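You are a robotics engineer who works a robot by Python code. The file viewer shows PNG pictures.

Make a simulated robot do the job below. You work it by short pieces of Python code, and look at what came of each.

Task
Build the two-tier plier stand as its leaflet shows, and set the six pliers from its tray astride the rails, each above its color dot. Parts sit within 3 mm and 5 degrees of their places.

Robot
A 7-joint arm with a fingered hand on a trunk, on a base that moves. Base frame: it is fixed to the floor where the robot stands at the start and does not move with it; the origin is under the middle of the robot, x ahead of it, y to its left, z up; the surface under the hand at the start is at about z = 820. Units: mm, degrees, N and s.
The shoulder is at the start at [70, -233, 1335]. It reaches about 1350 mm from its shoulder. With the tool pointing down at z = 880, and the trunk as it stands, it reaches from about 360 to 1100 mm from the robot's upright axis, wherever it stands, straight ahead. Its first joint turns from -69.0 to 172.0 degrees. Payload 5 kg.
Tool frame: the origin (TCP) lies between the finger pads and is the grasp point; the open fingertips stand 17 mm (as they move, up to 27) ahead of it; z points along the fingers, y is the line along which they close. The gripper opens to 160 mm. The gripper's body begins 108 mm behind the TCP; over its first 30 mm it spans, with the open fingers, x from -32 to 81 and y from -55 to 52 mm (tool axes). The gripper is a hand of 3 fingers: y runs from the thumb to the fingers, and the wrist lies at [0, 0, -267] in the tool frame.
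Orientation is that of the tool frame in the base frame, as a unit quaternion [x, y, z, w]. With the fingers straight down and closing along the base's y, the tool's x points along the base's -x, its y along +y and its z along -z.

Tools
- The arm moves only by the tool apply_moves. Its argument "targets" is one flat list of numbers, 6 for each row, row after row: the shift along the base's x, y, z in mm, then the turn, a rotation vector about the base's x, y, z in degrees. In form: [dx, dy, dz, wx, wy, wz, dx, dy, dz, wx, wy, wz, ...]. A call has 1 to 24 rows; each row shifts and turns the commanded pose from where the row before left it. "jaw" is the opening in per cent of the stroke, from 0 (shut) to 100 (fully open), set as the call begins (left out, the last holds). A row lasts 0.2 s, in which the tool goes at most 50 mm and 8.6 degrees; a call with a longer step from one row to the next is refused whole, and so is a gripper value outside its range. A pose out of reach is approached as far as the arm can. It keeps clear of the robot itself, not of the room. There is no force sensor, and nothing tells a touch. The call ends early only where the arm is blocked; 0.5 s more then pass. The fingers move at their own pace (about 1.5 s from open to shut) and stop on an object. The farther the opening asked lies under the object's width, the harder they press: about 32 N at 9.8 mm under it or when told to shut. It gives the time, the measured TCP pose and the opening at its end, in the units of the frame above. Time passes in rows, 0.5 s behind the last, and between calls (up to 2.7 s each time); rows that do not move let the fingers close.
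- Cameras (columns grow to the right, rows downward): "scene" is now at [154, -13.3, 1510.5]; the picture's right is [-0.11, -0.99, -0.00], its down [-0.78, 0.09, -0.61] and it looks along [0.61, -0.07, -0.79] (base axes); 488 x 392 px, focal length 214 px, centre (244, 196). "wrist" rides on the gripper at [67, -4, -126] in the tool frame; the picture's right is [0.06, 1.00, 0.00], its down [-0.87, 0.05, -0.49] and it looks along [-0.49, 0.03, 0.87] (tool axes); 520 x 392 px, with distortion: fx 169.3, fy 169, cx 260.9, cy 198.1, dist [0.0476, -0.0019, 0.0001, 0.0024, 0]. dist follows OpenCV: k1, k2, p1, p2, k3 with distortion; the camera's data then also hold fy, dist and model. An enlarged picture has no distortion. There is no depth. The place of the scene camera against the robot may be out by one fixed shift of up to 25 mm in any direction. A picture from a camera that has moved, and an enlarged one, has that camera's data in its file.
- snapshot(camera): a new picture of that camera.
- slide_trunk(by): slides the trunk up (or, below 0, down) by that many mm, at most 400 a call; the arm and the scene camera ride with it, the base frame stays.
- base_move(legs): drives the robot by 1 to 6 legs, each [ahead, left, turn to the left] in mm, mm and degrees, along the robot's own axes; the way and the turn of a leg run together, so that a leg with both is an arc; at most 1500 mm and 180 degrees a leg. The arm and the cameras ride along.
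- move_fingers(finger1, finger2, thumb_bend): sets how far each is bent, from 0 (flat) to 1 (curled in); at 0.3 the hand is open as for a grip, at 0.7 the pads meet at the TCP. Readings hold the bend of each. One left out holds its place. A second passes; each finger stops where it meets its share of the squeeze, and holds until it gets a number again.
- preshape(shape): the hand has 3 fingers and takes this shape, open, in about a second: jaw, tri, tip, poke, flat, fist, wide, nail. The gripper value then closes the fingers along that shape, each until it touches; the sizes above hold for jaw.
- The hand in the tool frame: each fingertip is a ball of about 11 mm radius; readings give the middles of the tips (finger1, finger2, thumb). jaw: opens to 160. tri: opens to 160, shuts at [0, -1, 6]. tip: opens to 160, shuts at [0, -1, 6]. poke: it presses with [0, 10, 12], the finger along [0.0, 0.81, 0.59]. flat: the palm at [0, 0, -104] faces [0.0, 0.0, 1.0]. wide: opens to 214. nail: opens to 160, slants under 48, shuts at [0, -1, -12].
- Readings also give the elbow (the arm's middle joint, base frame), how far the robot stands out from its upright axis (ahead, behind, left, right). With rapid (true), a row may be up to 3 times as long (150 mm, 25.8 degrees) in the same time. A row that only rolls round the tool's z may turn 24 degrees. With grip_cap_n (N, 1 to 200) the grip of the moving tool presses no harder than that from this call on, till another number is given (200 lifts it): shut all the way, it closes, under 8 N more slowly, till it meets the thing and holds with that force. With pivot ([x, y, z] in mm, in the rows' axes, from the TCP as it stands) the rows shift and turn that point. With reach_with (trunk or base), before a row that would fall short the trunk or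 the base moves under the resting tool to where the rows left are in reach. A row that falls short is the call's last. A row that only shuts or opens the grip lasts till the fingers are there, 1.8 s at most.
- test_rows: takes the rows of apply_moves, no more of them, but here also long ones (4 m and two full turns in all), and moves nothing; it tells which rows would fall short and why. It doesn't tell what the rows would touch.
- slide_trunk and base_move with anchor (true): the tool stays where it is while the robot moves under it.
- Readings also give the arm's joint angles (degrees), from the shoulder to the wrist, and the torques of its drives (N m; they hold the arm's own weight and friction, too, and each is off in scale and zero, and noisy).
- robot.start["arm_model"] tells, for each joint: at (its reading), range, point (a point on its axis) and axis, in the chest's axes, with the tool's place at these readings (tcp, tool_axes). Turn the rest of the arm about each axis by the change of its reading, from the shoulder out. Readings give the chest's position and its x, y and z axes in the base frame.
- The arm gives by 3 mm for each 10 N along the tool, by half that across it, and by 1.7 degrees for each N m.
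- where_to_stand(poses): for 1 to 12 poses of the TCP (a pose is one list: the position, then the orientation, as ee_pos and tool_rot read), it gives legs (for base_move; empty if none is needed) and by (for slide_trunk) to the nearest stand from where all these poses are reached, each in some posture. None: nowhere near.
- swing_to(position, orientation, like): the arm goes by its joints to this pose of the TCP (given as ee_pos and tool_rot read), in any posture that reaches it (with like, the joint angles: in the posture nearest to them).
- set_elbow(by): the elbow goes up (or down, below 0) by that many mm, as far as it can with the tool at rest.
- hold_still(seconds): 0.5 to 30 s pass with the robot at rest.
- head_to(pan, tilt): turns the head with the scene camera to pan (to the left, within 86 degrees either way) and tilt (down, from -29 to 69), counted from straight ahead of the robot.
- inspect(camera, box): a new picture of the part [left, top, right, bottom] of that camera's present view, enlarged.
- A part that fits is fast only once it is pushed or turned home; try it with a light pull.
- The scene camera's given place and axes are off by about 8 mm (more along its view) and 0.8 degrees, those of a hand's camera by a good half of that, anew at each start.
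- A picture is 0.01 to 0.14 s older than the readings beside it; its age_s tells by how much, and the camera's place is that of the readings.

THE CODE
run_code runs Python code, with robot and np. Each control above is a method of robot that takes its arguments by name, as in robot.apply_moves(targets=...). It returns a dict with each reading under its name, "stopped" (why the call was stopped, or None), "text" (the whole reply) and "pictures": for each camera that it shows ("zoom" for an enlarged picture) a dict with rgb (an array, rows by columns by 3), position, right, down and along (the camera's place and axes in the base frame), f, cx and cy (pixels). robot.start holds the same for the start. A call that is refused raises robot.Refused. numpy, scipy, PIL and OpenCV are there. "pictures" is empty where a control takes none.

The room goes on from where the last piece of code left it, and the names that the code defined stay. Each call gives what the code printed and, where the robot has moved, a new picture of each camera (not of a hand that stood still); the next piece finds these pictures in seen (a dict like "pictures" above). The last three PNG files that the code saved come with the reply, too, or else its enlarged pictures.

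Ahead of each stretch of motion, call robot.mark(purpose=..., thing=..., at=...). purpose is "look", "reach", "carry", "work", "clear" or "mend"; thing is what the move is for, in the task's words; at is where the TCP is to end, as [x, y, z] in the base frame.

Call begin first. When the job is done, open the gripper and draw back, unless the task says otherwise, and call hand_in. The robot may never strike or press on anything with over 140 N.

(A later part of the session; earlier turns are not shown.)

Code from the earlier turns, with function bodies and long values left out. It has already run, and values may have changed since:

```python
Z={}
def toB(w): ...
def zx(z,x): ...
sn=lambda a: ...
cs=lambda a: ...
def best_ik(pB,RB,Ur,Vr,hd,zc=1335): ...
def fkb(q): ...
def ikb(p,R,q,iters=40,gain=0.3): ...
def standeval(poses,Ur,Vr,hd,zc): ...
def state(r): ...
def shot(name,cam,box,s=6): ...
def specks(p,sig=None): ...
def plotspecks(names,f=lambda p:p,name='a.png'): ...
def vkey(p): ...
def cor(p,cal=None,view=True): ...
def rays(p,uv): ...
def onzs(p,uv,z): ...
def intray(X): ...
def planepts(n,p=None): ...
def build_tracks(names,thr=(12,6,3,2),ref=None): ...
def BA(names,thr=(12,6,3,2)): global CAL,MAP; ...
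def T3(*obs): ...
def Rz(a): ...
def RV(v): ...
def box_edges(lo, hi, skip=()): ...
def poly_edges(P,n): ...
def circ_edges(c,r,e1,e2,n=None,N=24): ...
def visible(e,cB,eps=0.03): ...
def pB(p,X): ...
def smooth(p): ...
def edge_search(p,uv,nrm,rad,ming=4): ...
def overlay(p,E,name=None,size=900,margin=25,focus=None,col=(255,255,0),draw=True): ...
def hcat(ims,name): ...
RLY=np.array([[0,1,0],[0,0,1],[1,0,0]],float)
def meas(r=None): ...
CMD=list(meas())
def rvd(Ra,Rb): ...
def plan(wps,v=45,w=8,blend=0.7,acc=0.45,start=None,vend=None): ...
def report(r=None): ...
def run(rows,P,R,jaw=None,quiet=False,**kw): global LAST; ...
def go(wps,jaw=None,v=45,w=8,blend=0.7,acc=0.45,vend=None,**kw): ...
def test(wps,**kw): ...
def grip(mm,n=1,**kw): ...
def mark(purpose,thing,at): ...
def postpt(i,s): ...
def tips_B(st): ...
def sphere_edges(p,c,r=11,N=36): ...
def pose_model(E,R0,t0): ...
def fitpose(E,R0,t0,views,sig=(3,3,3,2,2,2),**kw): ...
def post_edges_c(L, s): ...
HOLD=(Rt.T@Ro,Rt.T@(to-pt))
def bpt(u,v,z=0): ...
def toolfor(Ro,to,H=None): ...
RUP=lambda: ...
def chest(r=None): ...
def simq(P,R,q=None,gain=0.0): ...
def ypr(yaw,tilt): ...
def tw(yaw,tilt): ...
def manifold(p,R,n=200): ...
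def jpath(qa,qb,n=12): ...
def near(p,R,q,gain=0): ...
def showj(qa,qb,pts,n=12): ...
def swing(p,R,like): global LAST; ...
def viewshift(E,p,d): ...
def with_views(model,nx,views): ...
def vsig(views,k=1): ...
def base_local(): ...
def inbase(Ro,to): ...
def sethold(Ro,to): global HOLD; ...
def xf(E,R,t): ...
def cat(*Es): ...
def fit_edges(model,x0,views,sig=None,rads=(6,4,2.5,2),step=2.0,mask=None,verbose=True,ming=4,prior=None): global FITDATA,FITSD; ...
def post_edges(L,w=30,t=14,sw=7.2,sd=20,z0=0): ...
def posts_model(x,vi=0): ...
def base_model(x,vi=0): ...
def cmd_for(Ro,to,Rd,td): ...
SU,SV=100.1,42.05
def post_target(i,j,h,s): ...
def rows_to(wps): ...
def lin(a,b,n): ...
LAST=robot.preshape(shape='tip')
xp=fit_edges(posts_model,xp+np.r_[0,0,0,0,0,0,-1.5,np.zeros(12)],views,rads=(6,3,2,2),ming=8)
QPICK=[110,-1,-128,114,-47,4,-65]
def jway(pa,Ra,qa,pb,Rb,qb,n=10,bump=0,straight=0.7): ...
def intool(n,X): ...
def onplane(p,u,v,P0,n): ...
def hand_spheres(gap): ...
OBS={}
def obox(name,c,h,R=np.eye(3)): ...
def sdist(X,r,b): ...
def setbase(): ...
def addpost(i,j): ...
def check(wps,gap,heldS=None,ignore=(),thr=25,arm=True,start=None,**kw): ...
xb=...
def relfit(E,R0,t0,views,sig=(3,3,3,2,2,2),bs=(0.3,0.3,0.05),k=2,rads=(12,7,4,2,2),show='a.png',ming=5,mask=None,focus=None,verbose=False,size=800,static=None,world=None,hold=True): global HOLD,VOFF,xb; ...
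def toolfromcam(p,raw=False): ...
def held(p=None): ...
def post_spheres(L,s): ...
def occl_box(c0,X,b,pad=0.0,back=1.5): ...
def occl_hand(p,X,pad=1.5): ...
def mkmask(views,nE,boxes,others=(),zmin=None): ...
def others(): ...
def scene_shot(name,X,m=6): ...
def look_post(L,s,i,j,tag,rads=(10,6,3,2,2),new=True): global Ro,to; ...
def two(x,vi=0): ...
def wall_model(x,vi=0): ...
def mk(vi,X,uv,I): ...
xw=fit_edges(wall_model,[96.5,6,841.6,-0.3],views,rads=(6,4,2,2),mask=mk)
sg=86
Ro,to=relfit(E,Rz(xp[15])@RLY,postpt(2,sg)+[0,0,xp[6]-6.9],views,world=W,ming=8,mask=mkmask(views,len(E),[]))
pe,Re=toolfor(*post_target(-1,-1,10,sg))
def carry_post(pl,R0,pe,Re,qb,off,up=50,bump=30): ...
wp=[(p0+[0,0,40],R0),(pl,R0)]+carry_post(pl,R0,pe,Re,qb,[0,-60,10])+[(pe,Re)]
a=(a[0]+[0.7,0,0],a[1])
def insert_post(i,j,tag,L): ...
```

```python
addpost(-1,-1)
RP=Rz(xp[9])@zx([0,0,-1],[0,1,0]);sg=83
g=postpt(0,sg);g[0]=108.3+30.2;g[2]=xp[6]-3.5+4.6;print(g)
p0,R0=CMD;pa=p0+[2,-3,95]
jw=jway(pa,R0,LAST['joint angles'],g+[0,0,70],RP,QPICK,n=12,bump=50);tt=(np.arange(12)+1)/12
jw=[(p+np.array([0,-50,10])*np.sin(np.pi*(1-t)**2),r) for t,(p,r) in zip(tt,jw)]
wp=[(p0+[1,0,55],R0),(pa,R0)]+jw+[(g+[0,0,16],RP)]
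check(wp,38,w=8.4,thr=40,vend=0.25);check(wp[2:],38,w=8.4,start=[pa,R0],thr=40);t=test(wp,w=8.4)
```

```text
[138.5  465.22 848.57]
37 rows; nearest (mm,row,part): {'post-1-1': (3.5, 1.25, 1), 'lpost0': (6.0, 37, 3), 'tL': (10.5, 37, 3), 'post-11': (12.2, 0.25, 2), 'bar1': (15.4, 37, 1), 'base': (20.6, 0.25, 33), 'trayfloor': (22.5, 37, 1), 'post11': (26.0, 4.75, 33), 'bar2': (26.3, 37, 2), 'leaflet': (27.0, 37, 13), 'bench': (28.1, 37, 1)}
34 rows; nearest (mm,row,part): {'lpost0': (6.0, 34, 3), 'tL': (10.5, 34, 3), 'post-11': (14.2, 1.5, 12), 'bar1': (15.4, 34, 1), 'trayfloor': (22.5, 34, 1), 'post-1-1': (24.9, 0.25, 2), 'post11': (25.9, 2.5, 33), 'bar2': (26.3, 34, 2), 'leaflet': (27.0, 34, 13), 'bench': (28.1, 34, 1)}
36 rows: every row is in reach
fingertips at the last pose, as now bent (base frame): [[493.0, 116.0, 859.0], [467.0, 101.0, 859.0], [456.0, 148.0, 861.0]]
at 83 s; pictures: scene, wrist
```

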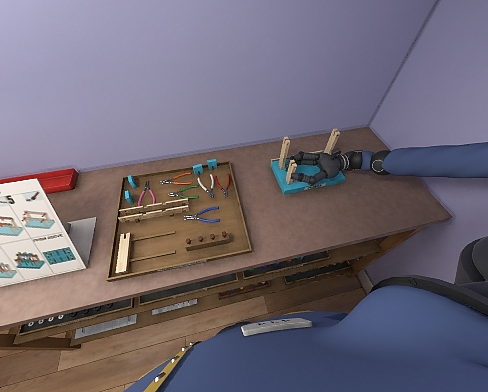

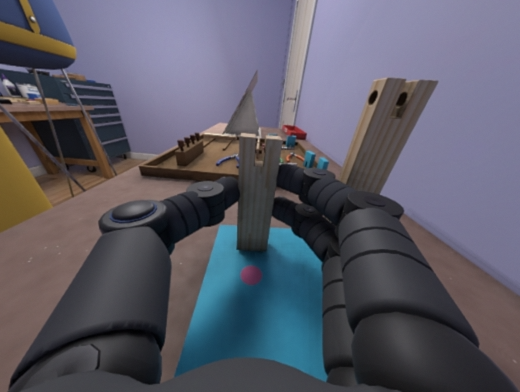

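```python
pa=p0+[3,-8,120]
jw=jway(pa,R0,LAST['joint angles'],g+[0,0,70],RP,QPICK,n=12,bump=45)
jw=[(p+np.array([0,-60,10])*np.sin(np.pi*(1-t)**2),r) for t,(p,r) in zip(tt,jw)]
wp=[(p0+[1,0,75],R0),(pa,R0)]+jw+[(g+[0,0,16],RP)]
check(wp[2:],38,w=8.4,start=[pa,R0],thr=40)
mark('clear','short post',pa)
grip(38)
mark('reach','short post',g)
go(wp,w=8.4,vend=0.25)
shot('w22','wrist',[100,60,340,320],s=5); shot('s22','scene',[105,190,185,285])
views=[cor(Z['w22']),cor(Z['s22'])]
E=post_edges_c(130,sg)
Ro,to=relfit(E,Rz(xp[9])@RLY,postpt(0,sg)+[0,0,xp[6]-6.9],views,sig=(.01,)*6,world=wall_model(xw),ming=8,mask=mkmask(views,len(E),[]),k=3);print(HOLD)
```

```text
34 rows; nearest (mm,row,part): {'lpost0': (6.0, 34, 3), 'tL': (10.5, 34, 3), 'bar1': (15.4, 34, 1), 'trayfloor': (22.5, 34, 1), 'bar2': (26.3, 34, 2), 'leaflet': (27.0, 34, 13), 'post-11': (27.2, 0.25, 2), 'bench': (28.1, 34, 1)}
t 84.0 pos [746.91 605.03 909.  ] err [ 0.73 -1.3   0.9 ] rot err [0.01 0.03 0.15] gap 37.7 stopped None 
 q [54.1, 77.6, -95.8, 98.4, 10.1, 64.6, 146.7] tau [23.79, 22.89, 15.91, 5.39, 2.56, 0.79, 0.03] 
 tips [[15.1, 29.5, 6.0], [-15.6, 29.4, 6.1], [-0.2, -29.8, 4.9]] [0.61, 0.61, 0.6]
t 93.0 pos [139.52 466.33 867.  ] err [1.02 1.11 2.43] rot err [0.   0.   0.21] gap 38.6 stopped None 
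 q [109.2, -12.6, -121.7, 106.7, -50.8, 8.3, -57.2] tau [45.24, 5.12, 15.25, -3.16, 0.2, -0.2, 0.01] 
 tips [[15.0, 29.2, 6.3], [-15.6, 29.4, 6.1], [0.9, -30.1, 5.1]] [0.61, 0.61, 0.6]
fit obj [-0.01  0.    0.   -0.   -0.   -0.01] sd [0.01 0.01 0.01 0.01 0.01 0.01] base [ 0. -0. -0.] views [[-1.23, 0.99, -0.2, -0.04, -0.55, -0.1], [-4.23, 1.23, -4.26, 0.08, -0.15, -0.04]]
 obj pts/med [(197, 0.2), (191, 0.11)] other [(105, 0.34), (100, 0.12)]
(array([[-0.  , -0.01,  1.  ],
       [-0.01,  1.  ,  0.01],
       [-1.  , -0.01, -0.  ]]), array([ 0.06, -4.33, 26.05]))
at 93 s; pictures: scene, wrist, a.png
```

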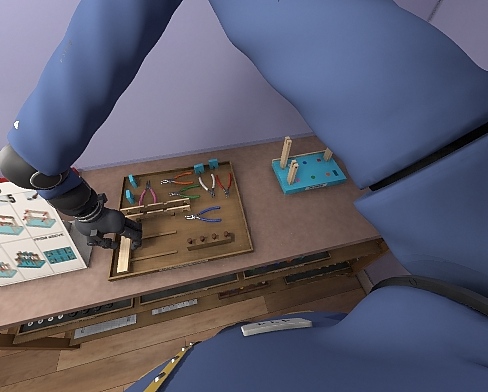

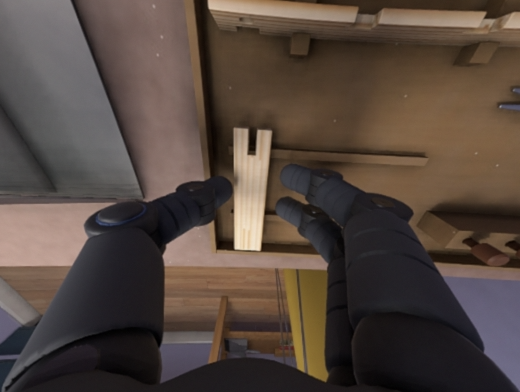

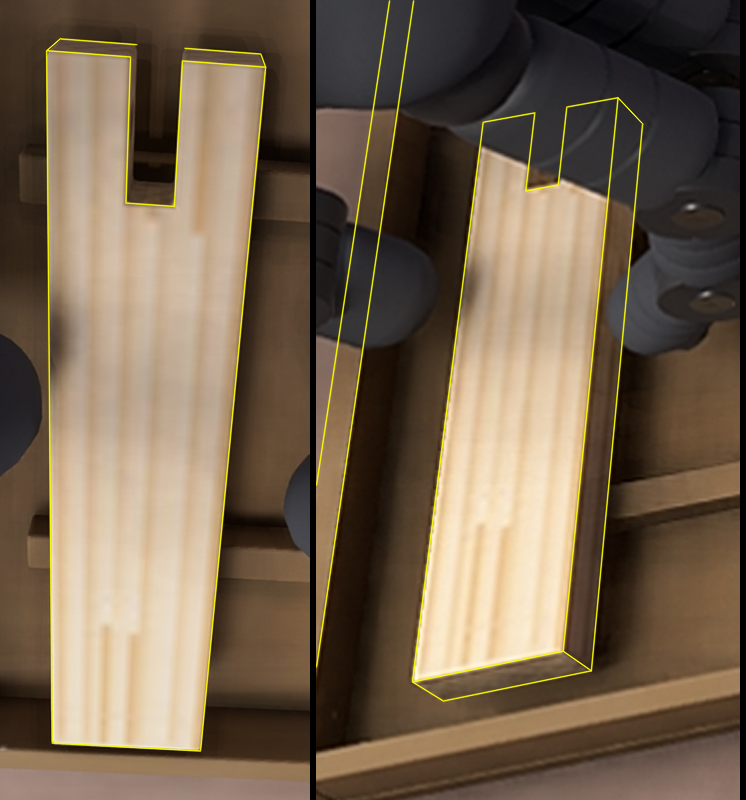

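```python
go([(CMD[0]+[0.2,0,-18.3],None)],v=10,acc=0.8,vend=0.4)
grip(0)
shot('w23','wrist',[100,60,340,320],s=5); shot('s23','scene',[105,190,185,285])
views=[cor(Z['w23']),cor(Z['s23'])]
Ro,to=relfit(E,Rz(xp[9])@RLY,postpt(0,sg)+[3,0,xp[6]-6.9],views,world=wall_model(xw),ming=8,mask=mkmask(views,len(E),[]),rads=(25,14,7,4,2,2),sig=(5,2,1,1,2,3));print(HOLD)
```

```text
t 94.3 pos [138.13 465.43 848.9 ] err [-0.57  0.21  2.63] rot err [-0.11  0.03  0.21] gap 37.4 stopped None 
 q [105.5, -11.8, -120.3, 105.8, -54.0, 5.9, -58.7] tau [46.63, 7.07, 17.52, -2.83, 0.55, -0.19, -0.2] 
 tips [[15.0, 29.2, 6.3], [-15.6, 29.4, 6.1], [-1.2, -29.7, 4.8]] [0.61, 0.61, 0.61]
t 95.4 pos [137.73 465.55 848.4 ] err [-0.97  0.34  2.13] rot err [0.   0.   0.21] gap 26.9 stopped None 
 q [105.5, -11.8, -120.4, 105.8, -54.0, 5.9, -58.7] tau [44.37, 5.71, 15.21, -2.3, 0.11, -0.26, -0.03] 
 tips [[15.0, 24.0, 5.8], [-14.8, 22.9, 5.9], [-0.3, -22.8, 4.1]] [0.63, 0.64, 0.64]
fit obj [ 1.42  0.36 -0.18  0.33  1.25 -2.78] sd [0.13 0.75 0.34 0.13 0.22 0.04] base [-0.  0. -0.] views [[-0.33, -0.21, 0.98, -0.09, 0.1, -0.04], [-1.12, 0.84, -1.8, 0.03, -0.03, 0.0]]
 obj pts/med [(179, 0.15), (152, 0.1)] other [(85, 0.09), (83, 0.08)]
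(array([[-0.01, -0.05,  1.  ],
       [ 0.02,  1.  ,  0.05],
       [-1.  ,  0.02, -0.  ]]), array([0.94, 1.17, 6.14]))
at 95 s; pictures: scene, wrist, a.png
```

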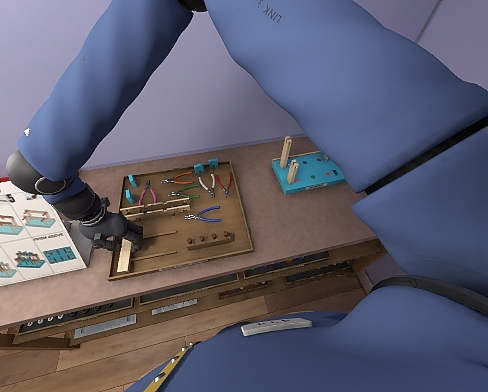

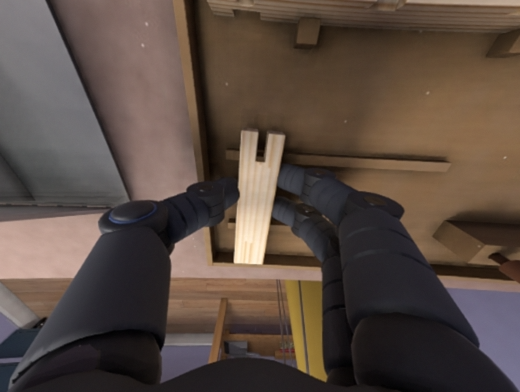

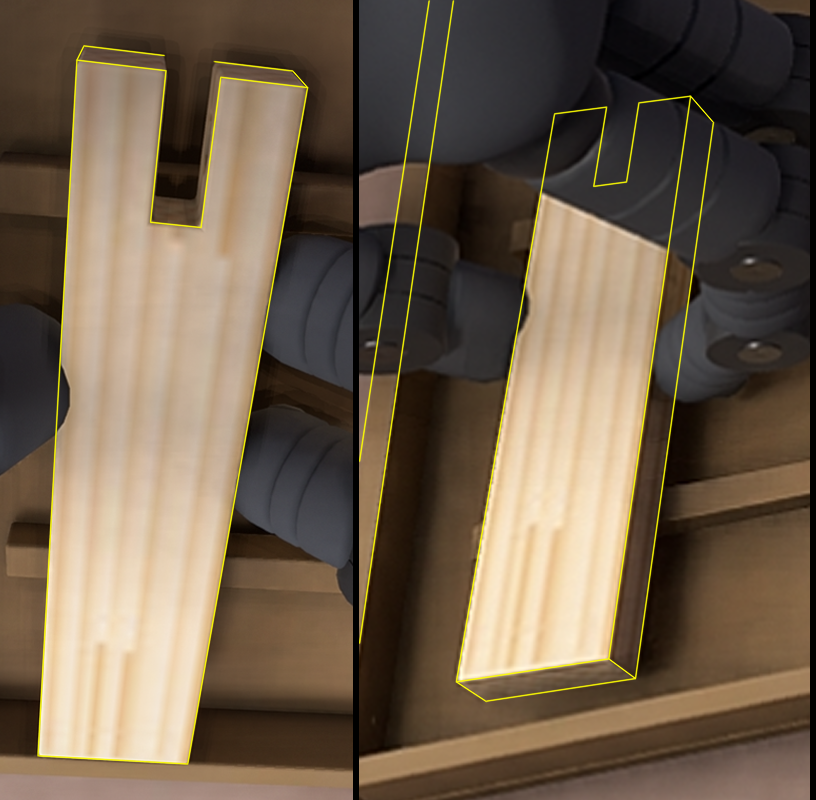

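```python
OBS.pop('lpost0');setbase()
p0,R0=CMD;pl=p0+[0,0,80]
pe,Re=toolfor(*post_target(1,-1,10,sg));print(pe)
print(manifold(pe,Re).round())
qb=[45,79,-72,77,-55,87,98]
wp=[(p0+[0,0,40],R0),(pl,R0)]+carry_post(pl,R0,pe,Re,qb,[20,-85,30],bump=40)+[(pe,Re)]
for p,r in wp: print(p.round(),r[:,2],(p+r@(HOLD[1]+HOLD[0]@[0,0,-sg])).round())
check(wp,26,post_spheres(130,sg),thr=60,w=8.4);t=test(wp,w=8.4)
rows,P,R=plan(wp,w=8.4);print(simq(P,R,gain=0.1)[::4].round())
```

```text
[948.63 611.63 941.42]
[[  40.   78.  -85.   75.   63.   87. -165. 1194.  221. 1211.]
 [  39.   75.  -84.   72.   75.   88. -152. 1187.  230. 1193.]
 [  39.   81.  -80.   79.   36.   87.  171. 1204.  201. 1234.]
 [  53.   75.  -79.   70.  -83.   89.   67. 1181.  267. 1222.]
 [  37.   82.  -76.   81.   23.   87.  161. 1207.  195. 1239.]
 [  34.   82.  -71.   81.   10.   87.  150. 1208.  191. 1242.]
 [  45.   77.  -70.   73.  -70.   87.   82. 1190.  240. 1221.]
 [  32.   82.  -66.   81.   -6.   87.  137. 1209.  190. 1242.]
 [  40.   78.  -66.   76.  -57.   87.   93. 1197.  223. 1226.]
 [  32.   82.  -63.   81.  -19.   87.  126. 1207.  193. 1240.]
 [  36.   80.  -63.   78.  -44.   87.  105. 1202.  208. 1231.]]
[139. 465. 886.] [ 0.  0. -1.] [135. 383. 880.]
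[139. 465. 926.] [ 0.  0. -1.] [135. 383. 920.]
[185. 470. 945.] [-0.09 -0.21 -0.97] [154. 395. 957.]
[235. 476. 965.] [-0.19 -0.38 -0.9 ] [182. 419. 993.]
[290. 482. 984.] [-0.31 -0.52 -0.79] [ 223.  453. 1021.]
[ 351.  488. 1001.] [-0.44 -0.61 -0.66] [ 278.  490. 1038.]
[ 418.  492. 1014.] [-0.56 -0.65 -0.51] [ 347.  523. 1041.]
[ 490.  496. 1023.] [-0.68 -0.64 -0.37] [ 427.  548. 1031.]
[ 567.  499. 1027.] [-0.78 -0.58 -0.24] [ 516.  562. 1013.]
[ 646.  504. 1026.] [-0.86 -0.48 -0.14] [609. 568. 990.]
[ 726.  515. 1021.] [-0.93 -0.37 -0.06] [701. 571. 966.]
[ 805.  536. 1012.] [-0.97 -0.24 -0.02] [789. 576. 942.]
[ 879.  569. 1002.] [-0.99 -0.12  0.  ] [870. 590. 923.]
[949. 612. 991.] [-1.   -0.01 -0.  ] [942. 613. 909.]
[949. 612. 941.] [-1.   -0.01 -0.  ] [942. 613. 859.]
35 rows; nearest (mm,row,part): {'bar2': (2.6, 0.25, 99), 'bar1': (2.9, 0.25, 99), 'tL': (7.0, 0.25, 3), 'post-1-1': (7.5, 28, 99), 'base': (7.5, 35, 99), 'trayfloor': (9.1, 0.25, 1), 'tF': (10.5, 0.25, 99), 'bench': (14.7, 0.25, 1), 'post11': (16.7, 34, 2), 'leaflet': (28.1, 2, 13), 'post-11': (47.4, 21.75, 33), 'wallR': (50.4, 35, 33), 'rail1': (53.5, 0.75, 99)}
35 rows: every row is in reach
fingertips at the last pose, as now bent (base frame): [[1037.0, -463.0, 958.0], [1038.0, -463.0, 928.0], [999.0, -490.0, 941.0]]
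[[ 104.  -10. -117.  106.  -58.    6.  -60.    1. 1444.]
 [ 103.    3. -109.  110.  -61.   15.  -49.    1. 1446.]
 [  97.   18. -104.  112.  -58.   25.  -31.    1. 1389.]
 [  91.   34.  -99.  113.  -56.   36.  -11.    1. 1330.]
 [  83.   49.  -94.  114.  -53.   47.   10.    1. 1281.]
 [  75.   63.  -90.  114.  -50.   58.   33.    1. 1255.]
 [  65.   76.  -85.  110.  -44.   69.   58.    1. 1260.]
 [  52.   85.  -79.  101.  -30.   79.   91.    1. 1281.]
 [  26.   85.  -57.   85.   -6.   86.  139.    1. 1262.]]
at 95 s; pictures: scene, wrist
```

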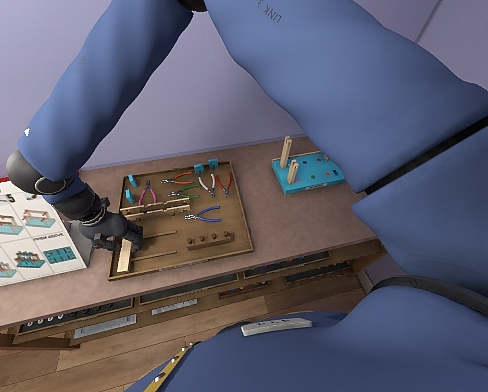

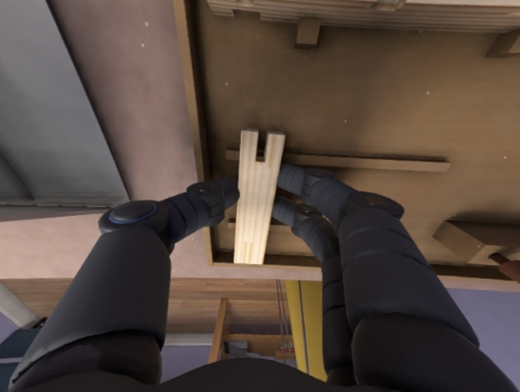

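```python
wp=[(p0+[0,0,40],R0),(pl,R0)]+carry_post(pl,R0,pe,Re,qb,[20,-80,70],bump=40,up=55)+[(pe,Re)]
check(wp[2:],26,post_spheres(130,sg),thr=60,w=8.4,start=[pl,R0]);t=test(wp,w=8.4)
assert 'every row is in reach' in t['text']
mark('carry','short post',pe-[0,0,34])
go(wp,w=8.4,vend=0.25)
look_post(130,sg,1,-1,'24',rads=(14,8,4,2,2))
```

```text
33 rows; nearest (mm,row,part): {'base': (7.5, 33, 99), 'post11': (16.7, 31.75, 2), 'leaflet': (30.0, 0.25, 13), 'post-1-1': (33.1, 26, 99), 'bench': (36.9, 33, 99), 'wallR': (50.4, 33, 33)}
35 rows: every row is in reach
fingertips at the last pose, as now bent (base frame): [[1037.0, -463.0, 958.0], [1038.0, -463.0, 928.0], [999.0, -490.0, 941.0]]
t 104.4 pos [950.22 611.47 940.  ] err [ 1.59 -0.16 -1.42] rot err [-0.2  -0.03 -0.28] gap 26.9 stopped None 
 q [39.4, 82.8, -78.7, 82.7, 19.7, 85.3, 157.3] tau [22.35, 37.84, 16.16, 1.71, 2.25, 0.43, -0.17] 
 tips [[15.0, 24.0, 5.8], [-15.1, 21.8, 5.5], [-0.3, -22.8, 4.1]] [0.64, 0.64, 0.64]
fit obj [-0.36  0.15 -0.05  0.31 -0.1   0.  ] sd [0.29 0.29 0.09 0.05 0.08 0.18] base [-0.05 -0.04  0.  ] views [[-0.48, 0.1, 1.67, -0.18, -0.6, 0.01], [0.18, -1.11, -0.78, 0.07, -0.02, -0.09]]
 obj pts/med [(143, 0.31), (236, 0.24)] other [(212, 0.31), (717, 0.11)]
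foot off [ 2.9  -0.91  8.46] tilt [ 0.26 -0.22 -0.2 ] hold [1.21 1.21 6.29]
at 104 s; pictures: scene, wrist, a.png
```

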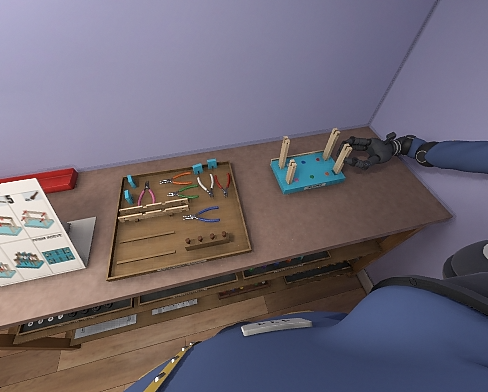

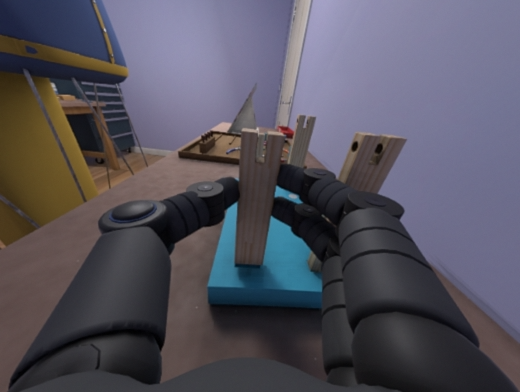

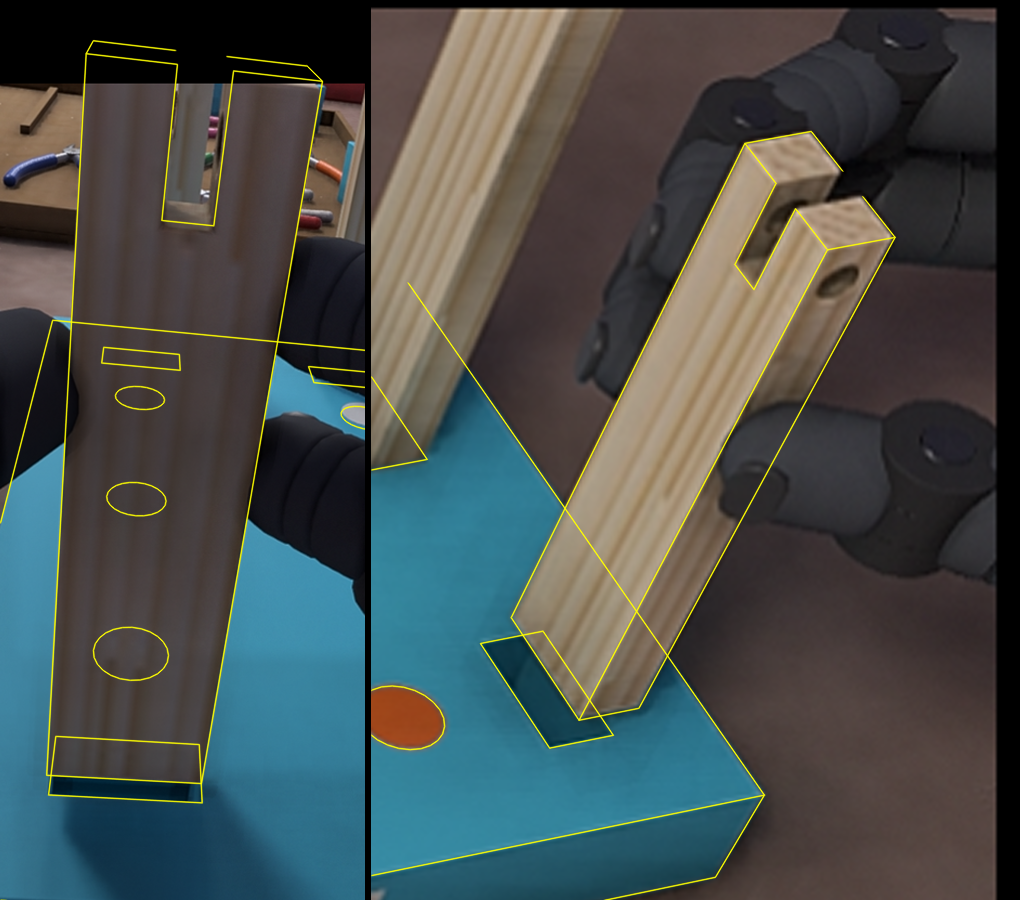

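```python
def look_post(L,s,i,j,tag,rads=(10,6,3,2,2),new=True):
    global Ro,to
    E=post_edges_c(L,s)
    if new: shot('w'+tag,'wrist',[170,110,335,340],s=5)
    R_,t_=held(cor(Z['w'+tag]))
    if new: scene_shot('s'+tag,cat(xf(E,R_,t_),base_model(xb))[:,:2].reshape(-1,3))
    views=[cor(Z['w'+tag]),cor(Z['s'+tag])]
    mask=mkmask(views,len(E),[(t_+R_@[0,0,L/2-s],np.array([7,15,L/2]),R_)],others(),xb[2]+0.7)
    Ro,to=relfit(E,R_,t_,views,focus=[bpt(i*SU-20,j*SV-20,0),bpt(i*SU+20,j*SV+20,0)],rads=rads,mask=mask,size=900)
    a,b=inbase(Ro,to+Ro@[0,0,-s]);print('foot off',a-[i*SU,j*SV,0],'tilt',b,'hold',HOLD[1])
a=cmd_for(Ro,to,*post_target(1,-1,2,sg));a=(a[0]+[0.2,0,0],a[1])
go([a],v=8,acc=0.7,vend=0.5)
look_post(130,sg,1,-1,'25')
```

```text
t 105.3 pos [947.02 612.77 932.6 ] err [ 0.81 -0.09 -2.35] rot err [ 0.23 -0.06  0.  ] gap 26.9 stopped None 
 q [39.4, 82.1, -79.0, 82.2, 19.5, 85.6, 156.9] tau [23.93, 37.79, 16.27, 0.53, 2.13, 0.4, -0.22] 
 tips [[15.0, 24.0, 5.8], [-15.1, 21.8, 5.5], [-0.3, -22.8, 4.1]] [0.64, 0.64, 0.64]
fit obj [-0.45  1.31  0.02  0.27  0.59  0.22] sd [0.28 0.29 0.08 0.05 0.06 0.18] base [ 0.14 -0.24  0.  ] views [[0.74, -1.01, -0.69, -0.28, 0.01, 0.0], [0.74, -1.75, -0.43, 0.11, 0.05, -0.07]]
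 obj pts/med [(178, 0.15), (237, 0.3)] other [(168, 0.29), (715, 0.09)]
foot off [-1.03  0.98  2.81] tilt [ 0.36 -0.05  0.42] hold [0.53 1.15 6.01]
at 105 s; pictures: scene, wrist, a.png
```

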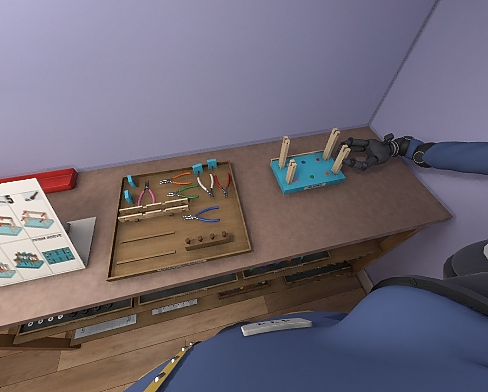

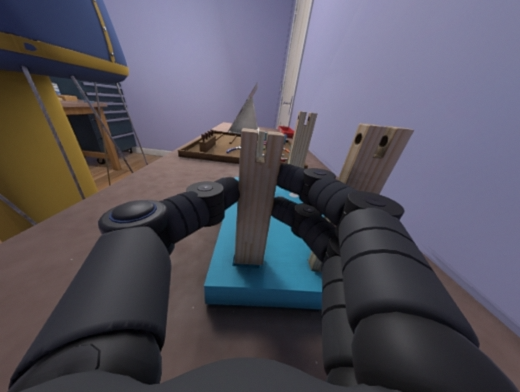

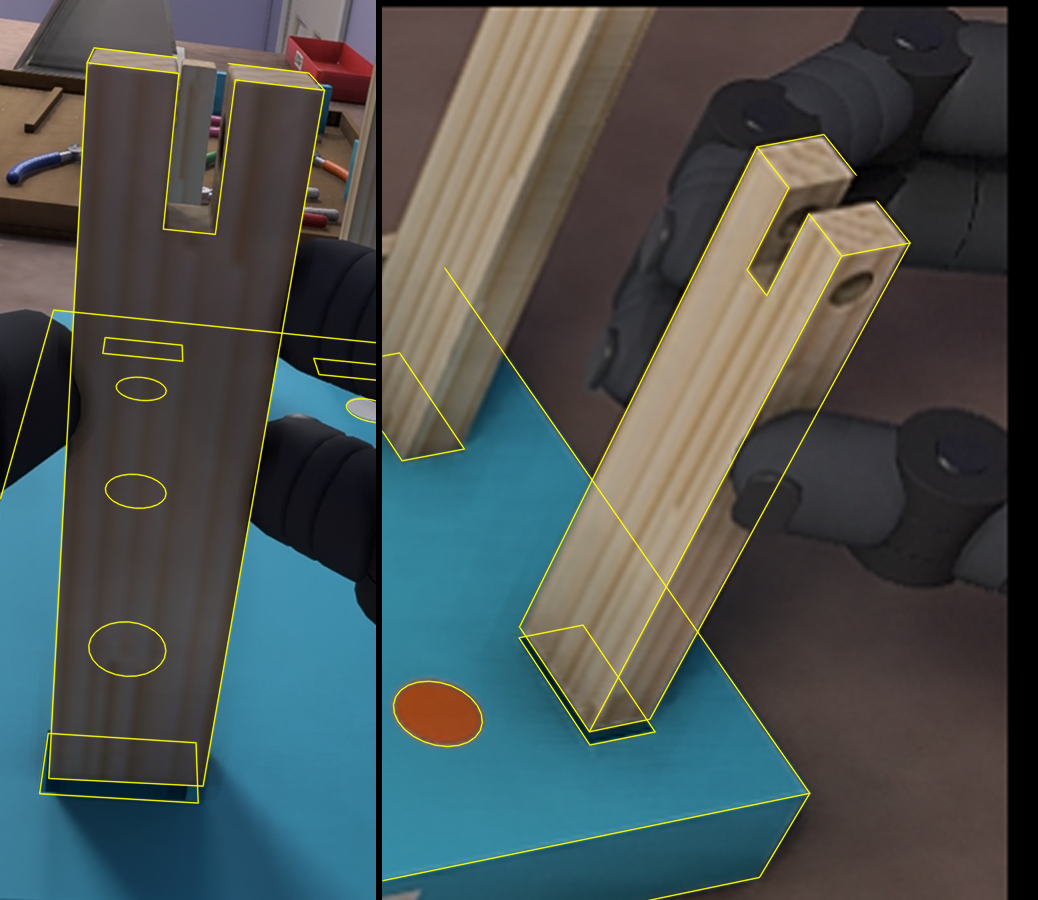

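```python
insert_post(1,-1,'26',130)
```

```text
t 106.3 pos [947.75 611.49 927.7 ] err [ 0.44 -0.91  1.56] rot err [ 0.01  0.15 -0.23] gap 26.9 stopped None 
 q [36.5, 81.7, -76.4, 81.7, 20.1, 85.3, 157.5] tau [22.45, 36.88, 16.12, 1.36, 2.17, 0.88, -0.14] 
 tips [[15.0, 24.0, 5.8], [-15.1, 21.8, 5.5], [-0.3, -22.8, 4.1]] [0.64, 0.64, 0.64]
caught on the rim
fit obj [ 0.38 -1.01  0.54  0.17  0.09 -0.33] sd [0.29 0.29 0.1  0.05 0.08 0.2 ] base [-0.16  0.16  0.03] views [[-1.17, 1.27, 0.77, 0.03, -0.62, 0.1], [0.19, -0.67, 0.06, 0.02, 0.0, -0.11]]
 obj pts/med [(157, 0.34), (212, 0.28)] other [(189, 0.52), (702, 0.11)]
foot off [-0.47 -0.54 -6.43] tilt [-0.22  0.32 -0.46] hold [0.46 1.21 6.1 ]
at 106 s; pictures: scene, wrist, a.png
```

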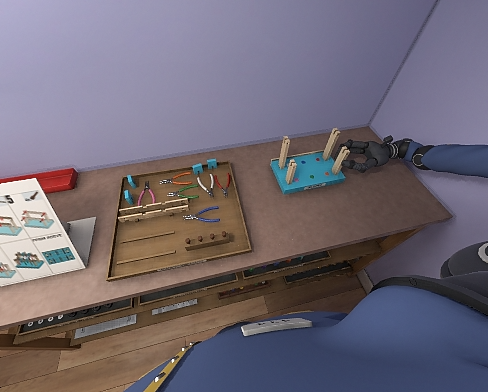

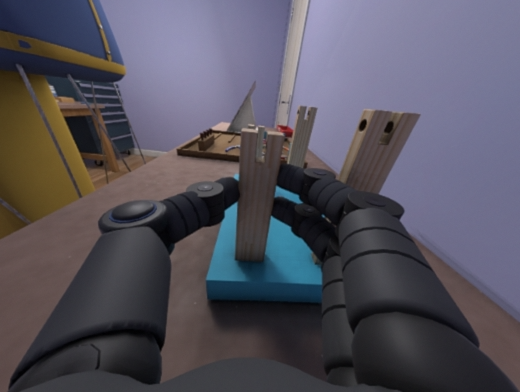

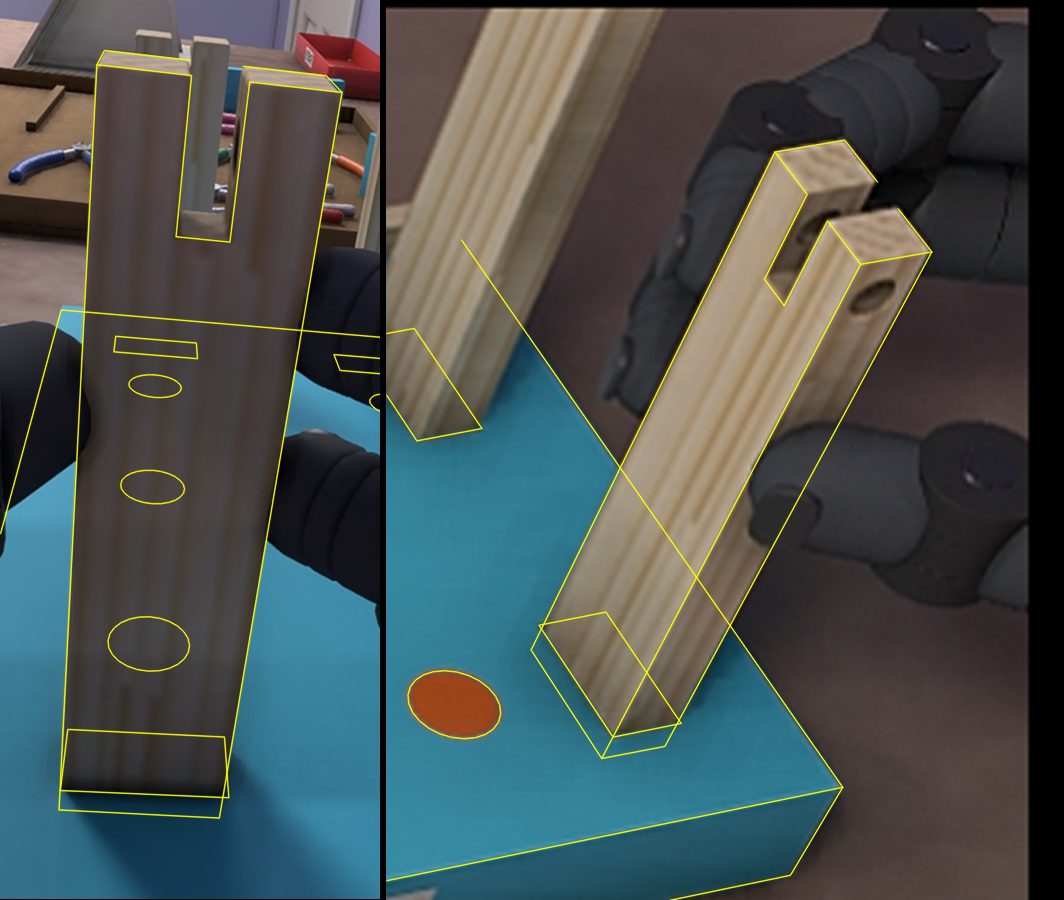

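```python
go([cmd_for(Ro,to,*post_target(1,-1,-27,sg))],v=8,acc=0.8,vend=0.5)
look_post(130,sg,1,-1,'27')
```

```text
t 107.5 pos [946.79 612.21 907.6 ] err [-0.52 -0.46  2.  ] rot err [ 0.19  0.22 -0.22] gap 27.0 stopped None 
 q [37.0, 80.0, -77.7, 79.6, 16.4, 86.2, 152.6] tau [18.54, 36.63, 14.45, 0.46, 1.26, 0.01, -0.31] 
 tips [[15.0, 24.0, 5.8], [-15.1, 21.8, 5.5], [-0.3, -22.8, 4.1]] [0.64, 0.64, 0.64]
fit obj [ 0.03 -0.91  0.52 -0.19  0.44  0.  ] sd [0.28 0.28 0.13 0.05 0.1  0.23] base [0.01 0.08 0.01] views [[0.06, 0.94, 0.07, -0.15, -0.11, -0.02], [0.12, -1.24, -0.12, 0.07, 0.03, -0.12]]
 obj pts/med [(141, 0.25), (180, 0.29)] other [(135, 0.14), (704, 0.09)]
foot off [ -0.07  -0.45 -23.73] tilt [ 0.02  0.02 -0.03] hold [0.81 1.13 5.89]
at 108 s; pictures: scene, wrist, a.png
```

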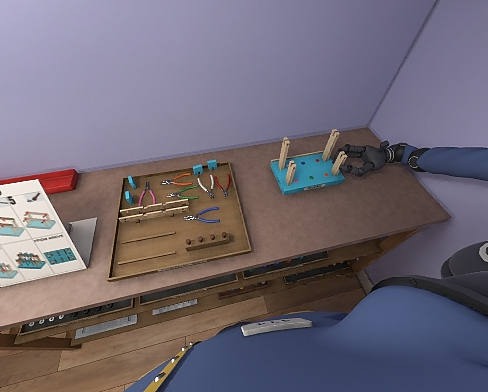

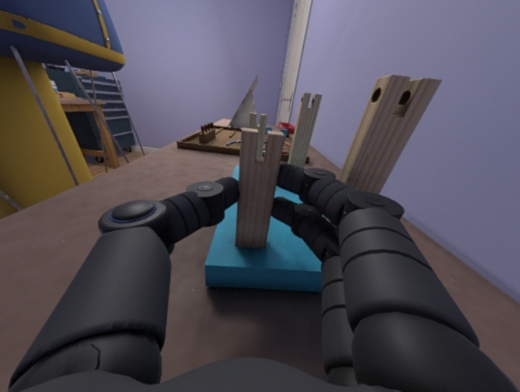

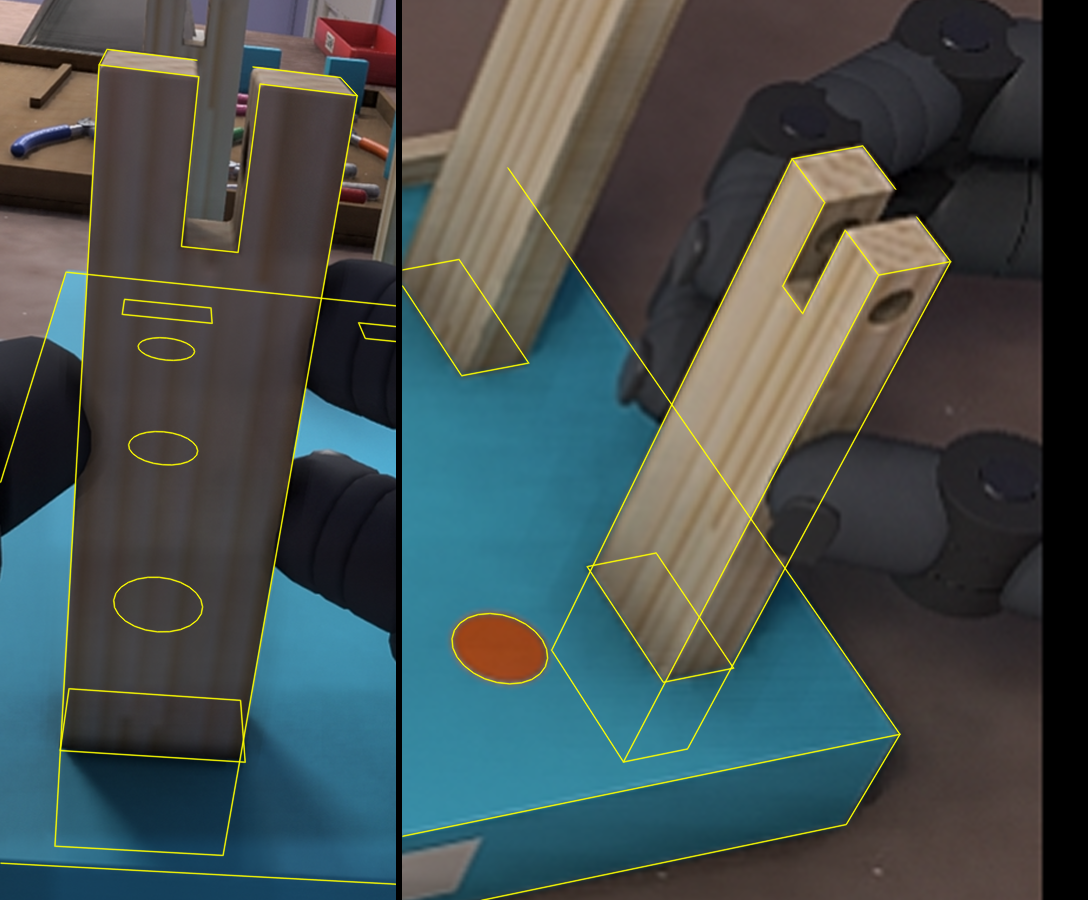

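```python
addpost(1,-1)
shot('s27t','scene',[105,155,260,290])
def rail_edges(L=240,t=6,H=30,nu=33,nw=13,nd=4,bu=100,bw=15,bd=10,hz=10,hr=4,holes=True):
    # origin: middle of the top edge; x along, y thin, z up
    P=[[-L/2,0]]
    for c in(-nu,nu): P+=[[c-nw/2,0],[c-nw/2,-nd],[c+nw/2,-nd],[c+nw/2,0]]
    P+=[[L/2,0],[L/2,-H]]
    for c in(bu,-bu): P+=[[c+bw/2,-H],[c+bw/2,-H+bd],[c-bw/2,-H+bd],[c-bw/2,-H]]
    P+=[[-L/2,-H]];P=np.array(P,float);E=[]
    for i in range(len(P)):
        a,b=P[i],P[(i+1)%len(P)];d=(b-a)/np.linalg.norm(b-a);n=np.array([-d[1],0,d[0]])
        conv=(a[1]==0 and b[1]==0) or (abs(a[0])==L/2 and abs(b[0])==L/2)
        for s in(-1,1): E.append(([a[0],s*t/2,a[1]],[b[0],s*t/2,b[1]],[0,s,0],n if conv else [0,s,0]))
        if a[1]==0: E.append(([a[0],-t/2,0],[a[0],t/2,0],[0,0,1],[0,0,1]))
    if holes:
        for c in(-bu,bu):
            for s in(-1,1): E+=circ_edges([c,s*t/2,-hz],hr,[1,0,0],[0,0,1],[0,s,0],12)
    return cat(E)
def rails_model(x,vi=0):
    E=rail_edges(*x[:11]);return cat(*[xf(E,Rz(x[14+4*k])@RV([x[15+4*k],0,0]),np.array([x[12+4*k],x[13+4*k],x[11]])) for k in range(2)])
views=[cor(Z[n]) for n in('s27t','s1','w1','w2','w3','w11')]
x0=np.r_[240,6,30,33,13,4,100,15,10,10,4,855.8,229.2,573,-0.3,0,229.4,605,-0.3,0]
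def mk(vi,X,uv,I):
    c0=toB(views[vi]['position']);n=len(rail_edges());bad=np.zeros(len(X),bool)
    for k,b in enumerate([(np.array([229.2,573,840.8]),np.array([120,3,15]),Rz(-.3)),(np.array([229.4,605,840.8]),np.array([120,3,15]),Rz(-.3))]):
        bad|=((I//n)!=k)&occl_box(c0,X,b,1,4)
    if vi>=4: bad|=occl_hand(views[vi],X)
    if vi==1: bad|=(X[:,1]<580)&(X[:,2]<845)
    return ~bad
xr=fit_edges(with_views(rails_model,20,views),np.r_[x0,np.zeros(36)],views,sig=np.r_[[2]*20,vsig(views)],rads=(6,4,2,2),mask=mk,ming=6,verbose=False)
print(xr[:20],FITSD[:20],xr[20:].reshape(-1,6),[round(float(np.median(abs(e))),2) for e in FITDATA[1]])
M=with_views(rails_model,20,views)
overlay(views[0],M(xr,0),'a.png',1400);overlay(views[5],M(xr,5),'b.png',1400);overlay(views[0],M(xr,0),'c.png',1400,draw=False);
```

```text
[239.52   5.81  28.98  33.31  13.13   3.4  100.02  15.31   9.78   9.08   4.48 855.78 228.64 573.23  -0.35   0.25 228.85 605.28  -0.35  -0.05] [0.2  0.01 0.07 0.04 0.05 0.15 0.09 0.13 0.12 0.12 0.07 0.31 0.23 0.23 0.03 0.04 0.23 0.24 0.03 0.05] [[ 0.08  0.06 -0.09 -0.03  0.01 -0.01]
 [ 0.03  0.03 -0.05 -0.02  0.01  0.02]
 [ 0.03 -0.21  0.15  0.03  0.02 -0.  ]
 [-0.01  0.03 -0.02 -0.    0.01 -0.  ]
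 [ 0.04  0.15 -0.06 -0.05 -0.02 -0.02]
 [-0.15  0.   -0.03  0.04 -0.02 -0.  ]] [0.09, 0.11, 0.19, 0.14, 0.18, 0.28]
at 108 s; pictures: a.png, b.png, c.png
```

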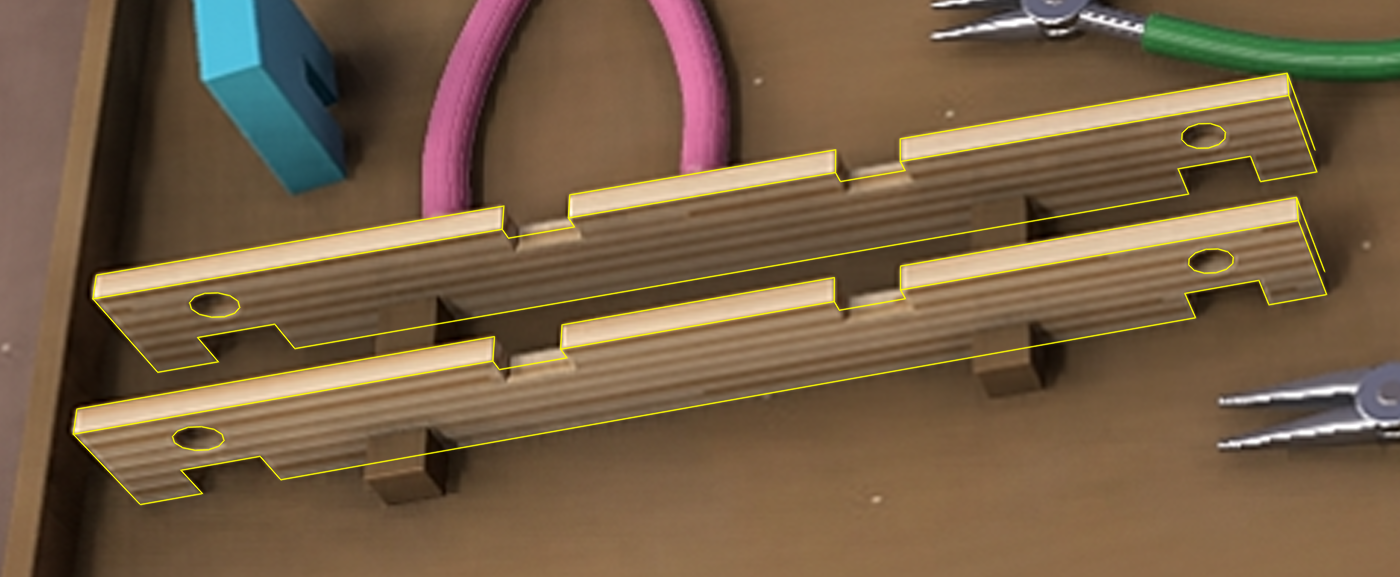

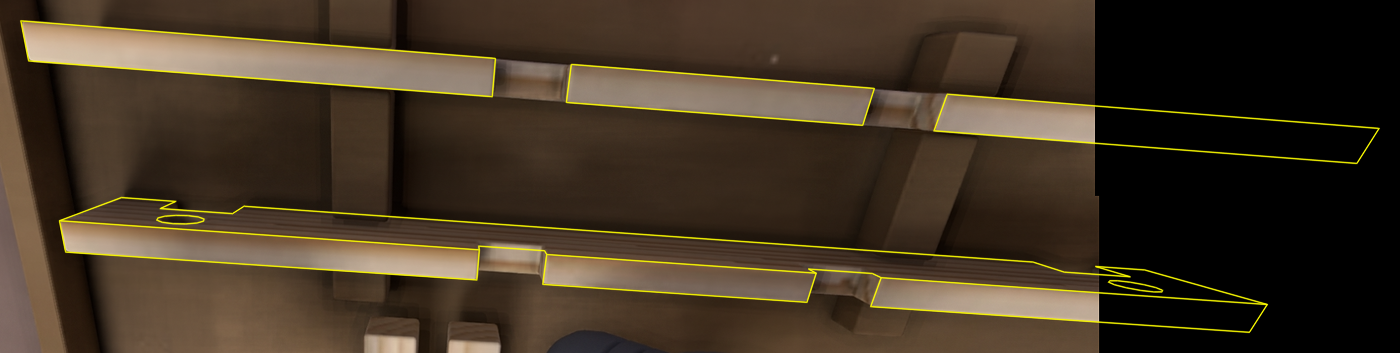

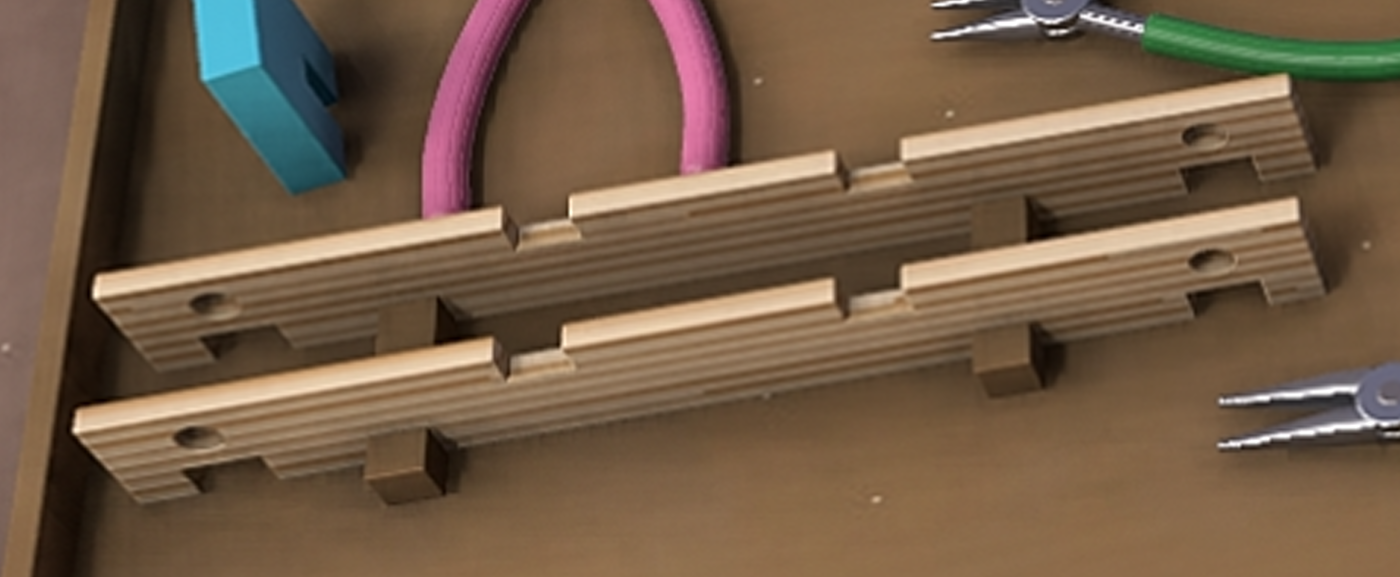

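```python
RAIL=[239.6,5.85,29.3,33.3,13.1,4,100,15.2,9.8,9.4,4.4]
rl=[np.array([xr[12],xr[13],xr[11]]),np.array([xr[16],xr[17],xr[11]])]
for k in(0,1): obox('rail%d'%(k+1),rl[k]-[0,0,15],[120,3,15],Rz(-0.35))
RR=Rz(-0.35)@zx([0,0,-1],[1,0,0])
g=rl[0]+[0,-0.7,-3.6+4.8]
p0,R0=CMD;pa=p0+[0,-8,135]
QR=[105,-3,-122,105,-52,8,15]
jw=jway(pa,R0,LAST['joint angles'],g+[0,0,70],RR,QR,n=12,bump=60)
jw=[(p+np.array([0,-50,10])*np.sin(np.pi*(1-t)**2),r) for t,(p,r) in zip(tt,jw)]
wp=[(p0+[1,0,85],R0),(pa,R0)]+jw+[(g+[0,0,22],RR)]
check(wp,38,w=8.4,thr=30,vend=0.25);check(wp[2:],38,w=8.4,start=[pa,R0],thr=60);t=test(wp,w=8.4)
for p,r in wp: print(p.round(),r[:,2],r[:,0])
```

```text
32 rows; nearest (mm,row,part): {'post1-1': (3.7, 1.25, 1), 'rail2': (7.2, 32, 3), 'post11': (12.2, 0.25, 2), 'rail1': (21.8, 32, 3)}
28 rows; nearest (mm,row,part): {'rail2': (7.2, 28, 3), 'rail1': (21.8, 28, 3), 'post11': (23.1, 7, 33), 'post1-1': (36.6, 6.25, 33), 'trayfloor': (36.9, 28, 1), 'bench': (42.5, 28, 1), 'bar1': (50.6, 28, 1), 'post-11': (52.3, 10.25, 33), 'wallR': (56.5, 0.25, 33), 'post-1-1': (59.3, 8.25, 30)}
31 rows: every row is in reach
fingertips at the last pose, as now bent (base frame): [[594.0, 83.0, 873.0], [580.0, 110.0, 873.0], [626.0, 121.0, 875.0]]
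[948. 613. 991.] [-1.   -0.01 -0.01] [-0.   -0.04  1.  ]
[ 947.  605. 1041.] [-1.   -0.01 -0.01] [-0.   -0.04  1.  ]
[ 877.  592. 1047.] [-1.   -0.03  0.05] [ 0.06 -0.17  0.98]
[ 804.  583. 1053.] [-0.99 -0.07  0.08] [ 0.09 -0.29  0.95]
[ 730.  579. 1059.] [-0.99 -0.13  0.07] [ 0.11 -0.41  0.9 ]
[ 655.  577. 1062.] [-0.98 -0.21  0.02] [ 0.13 -0.55  0.83]
[ 583.  576. 1060.] [-0.95 -0.3  -0.07] [ 0.16 -0.67  0.72]
[ 515.  575. 1054.] [-0.9  -0.39 -0.19] [ 0.22 -0.79  0.57]
[ 452.  572. 1041.] [-0.82 -0.46 -0.35] [ 0.32 -0.86  0.39]
[ 396.  568. 1023.] [-0.7  -0.49 -0.52] [ 0.46 -0.86  0.2 ]
[ 346.  565. 1000.] [-0.55 -0.47 -0.7 ] [ 0.63 -0.77  0.02]
[303. 564. 974.] [-0.37 -0.37 -0.85] [ 0.81 -0.58 -0.1 ]
[264. 567. 949.] [-0.18 -0.22 -0.96] [ 0.94 -0.31 -0.11]
[229. 573. 927.] [ 0.  0. -1.] [ 1.   -0.01  0.  ]
[229. 573. 879.] [ 0.  0. -1.] [ 1.   -0.01  0.  ]
at 108 s; pictures: scene, wrist
```

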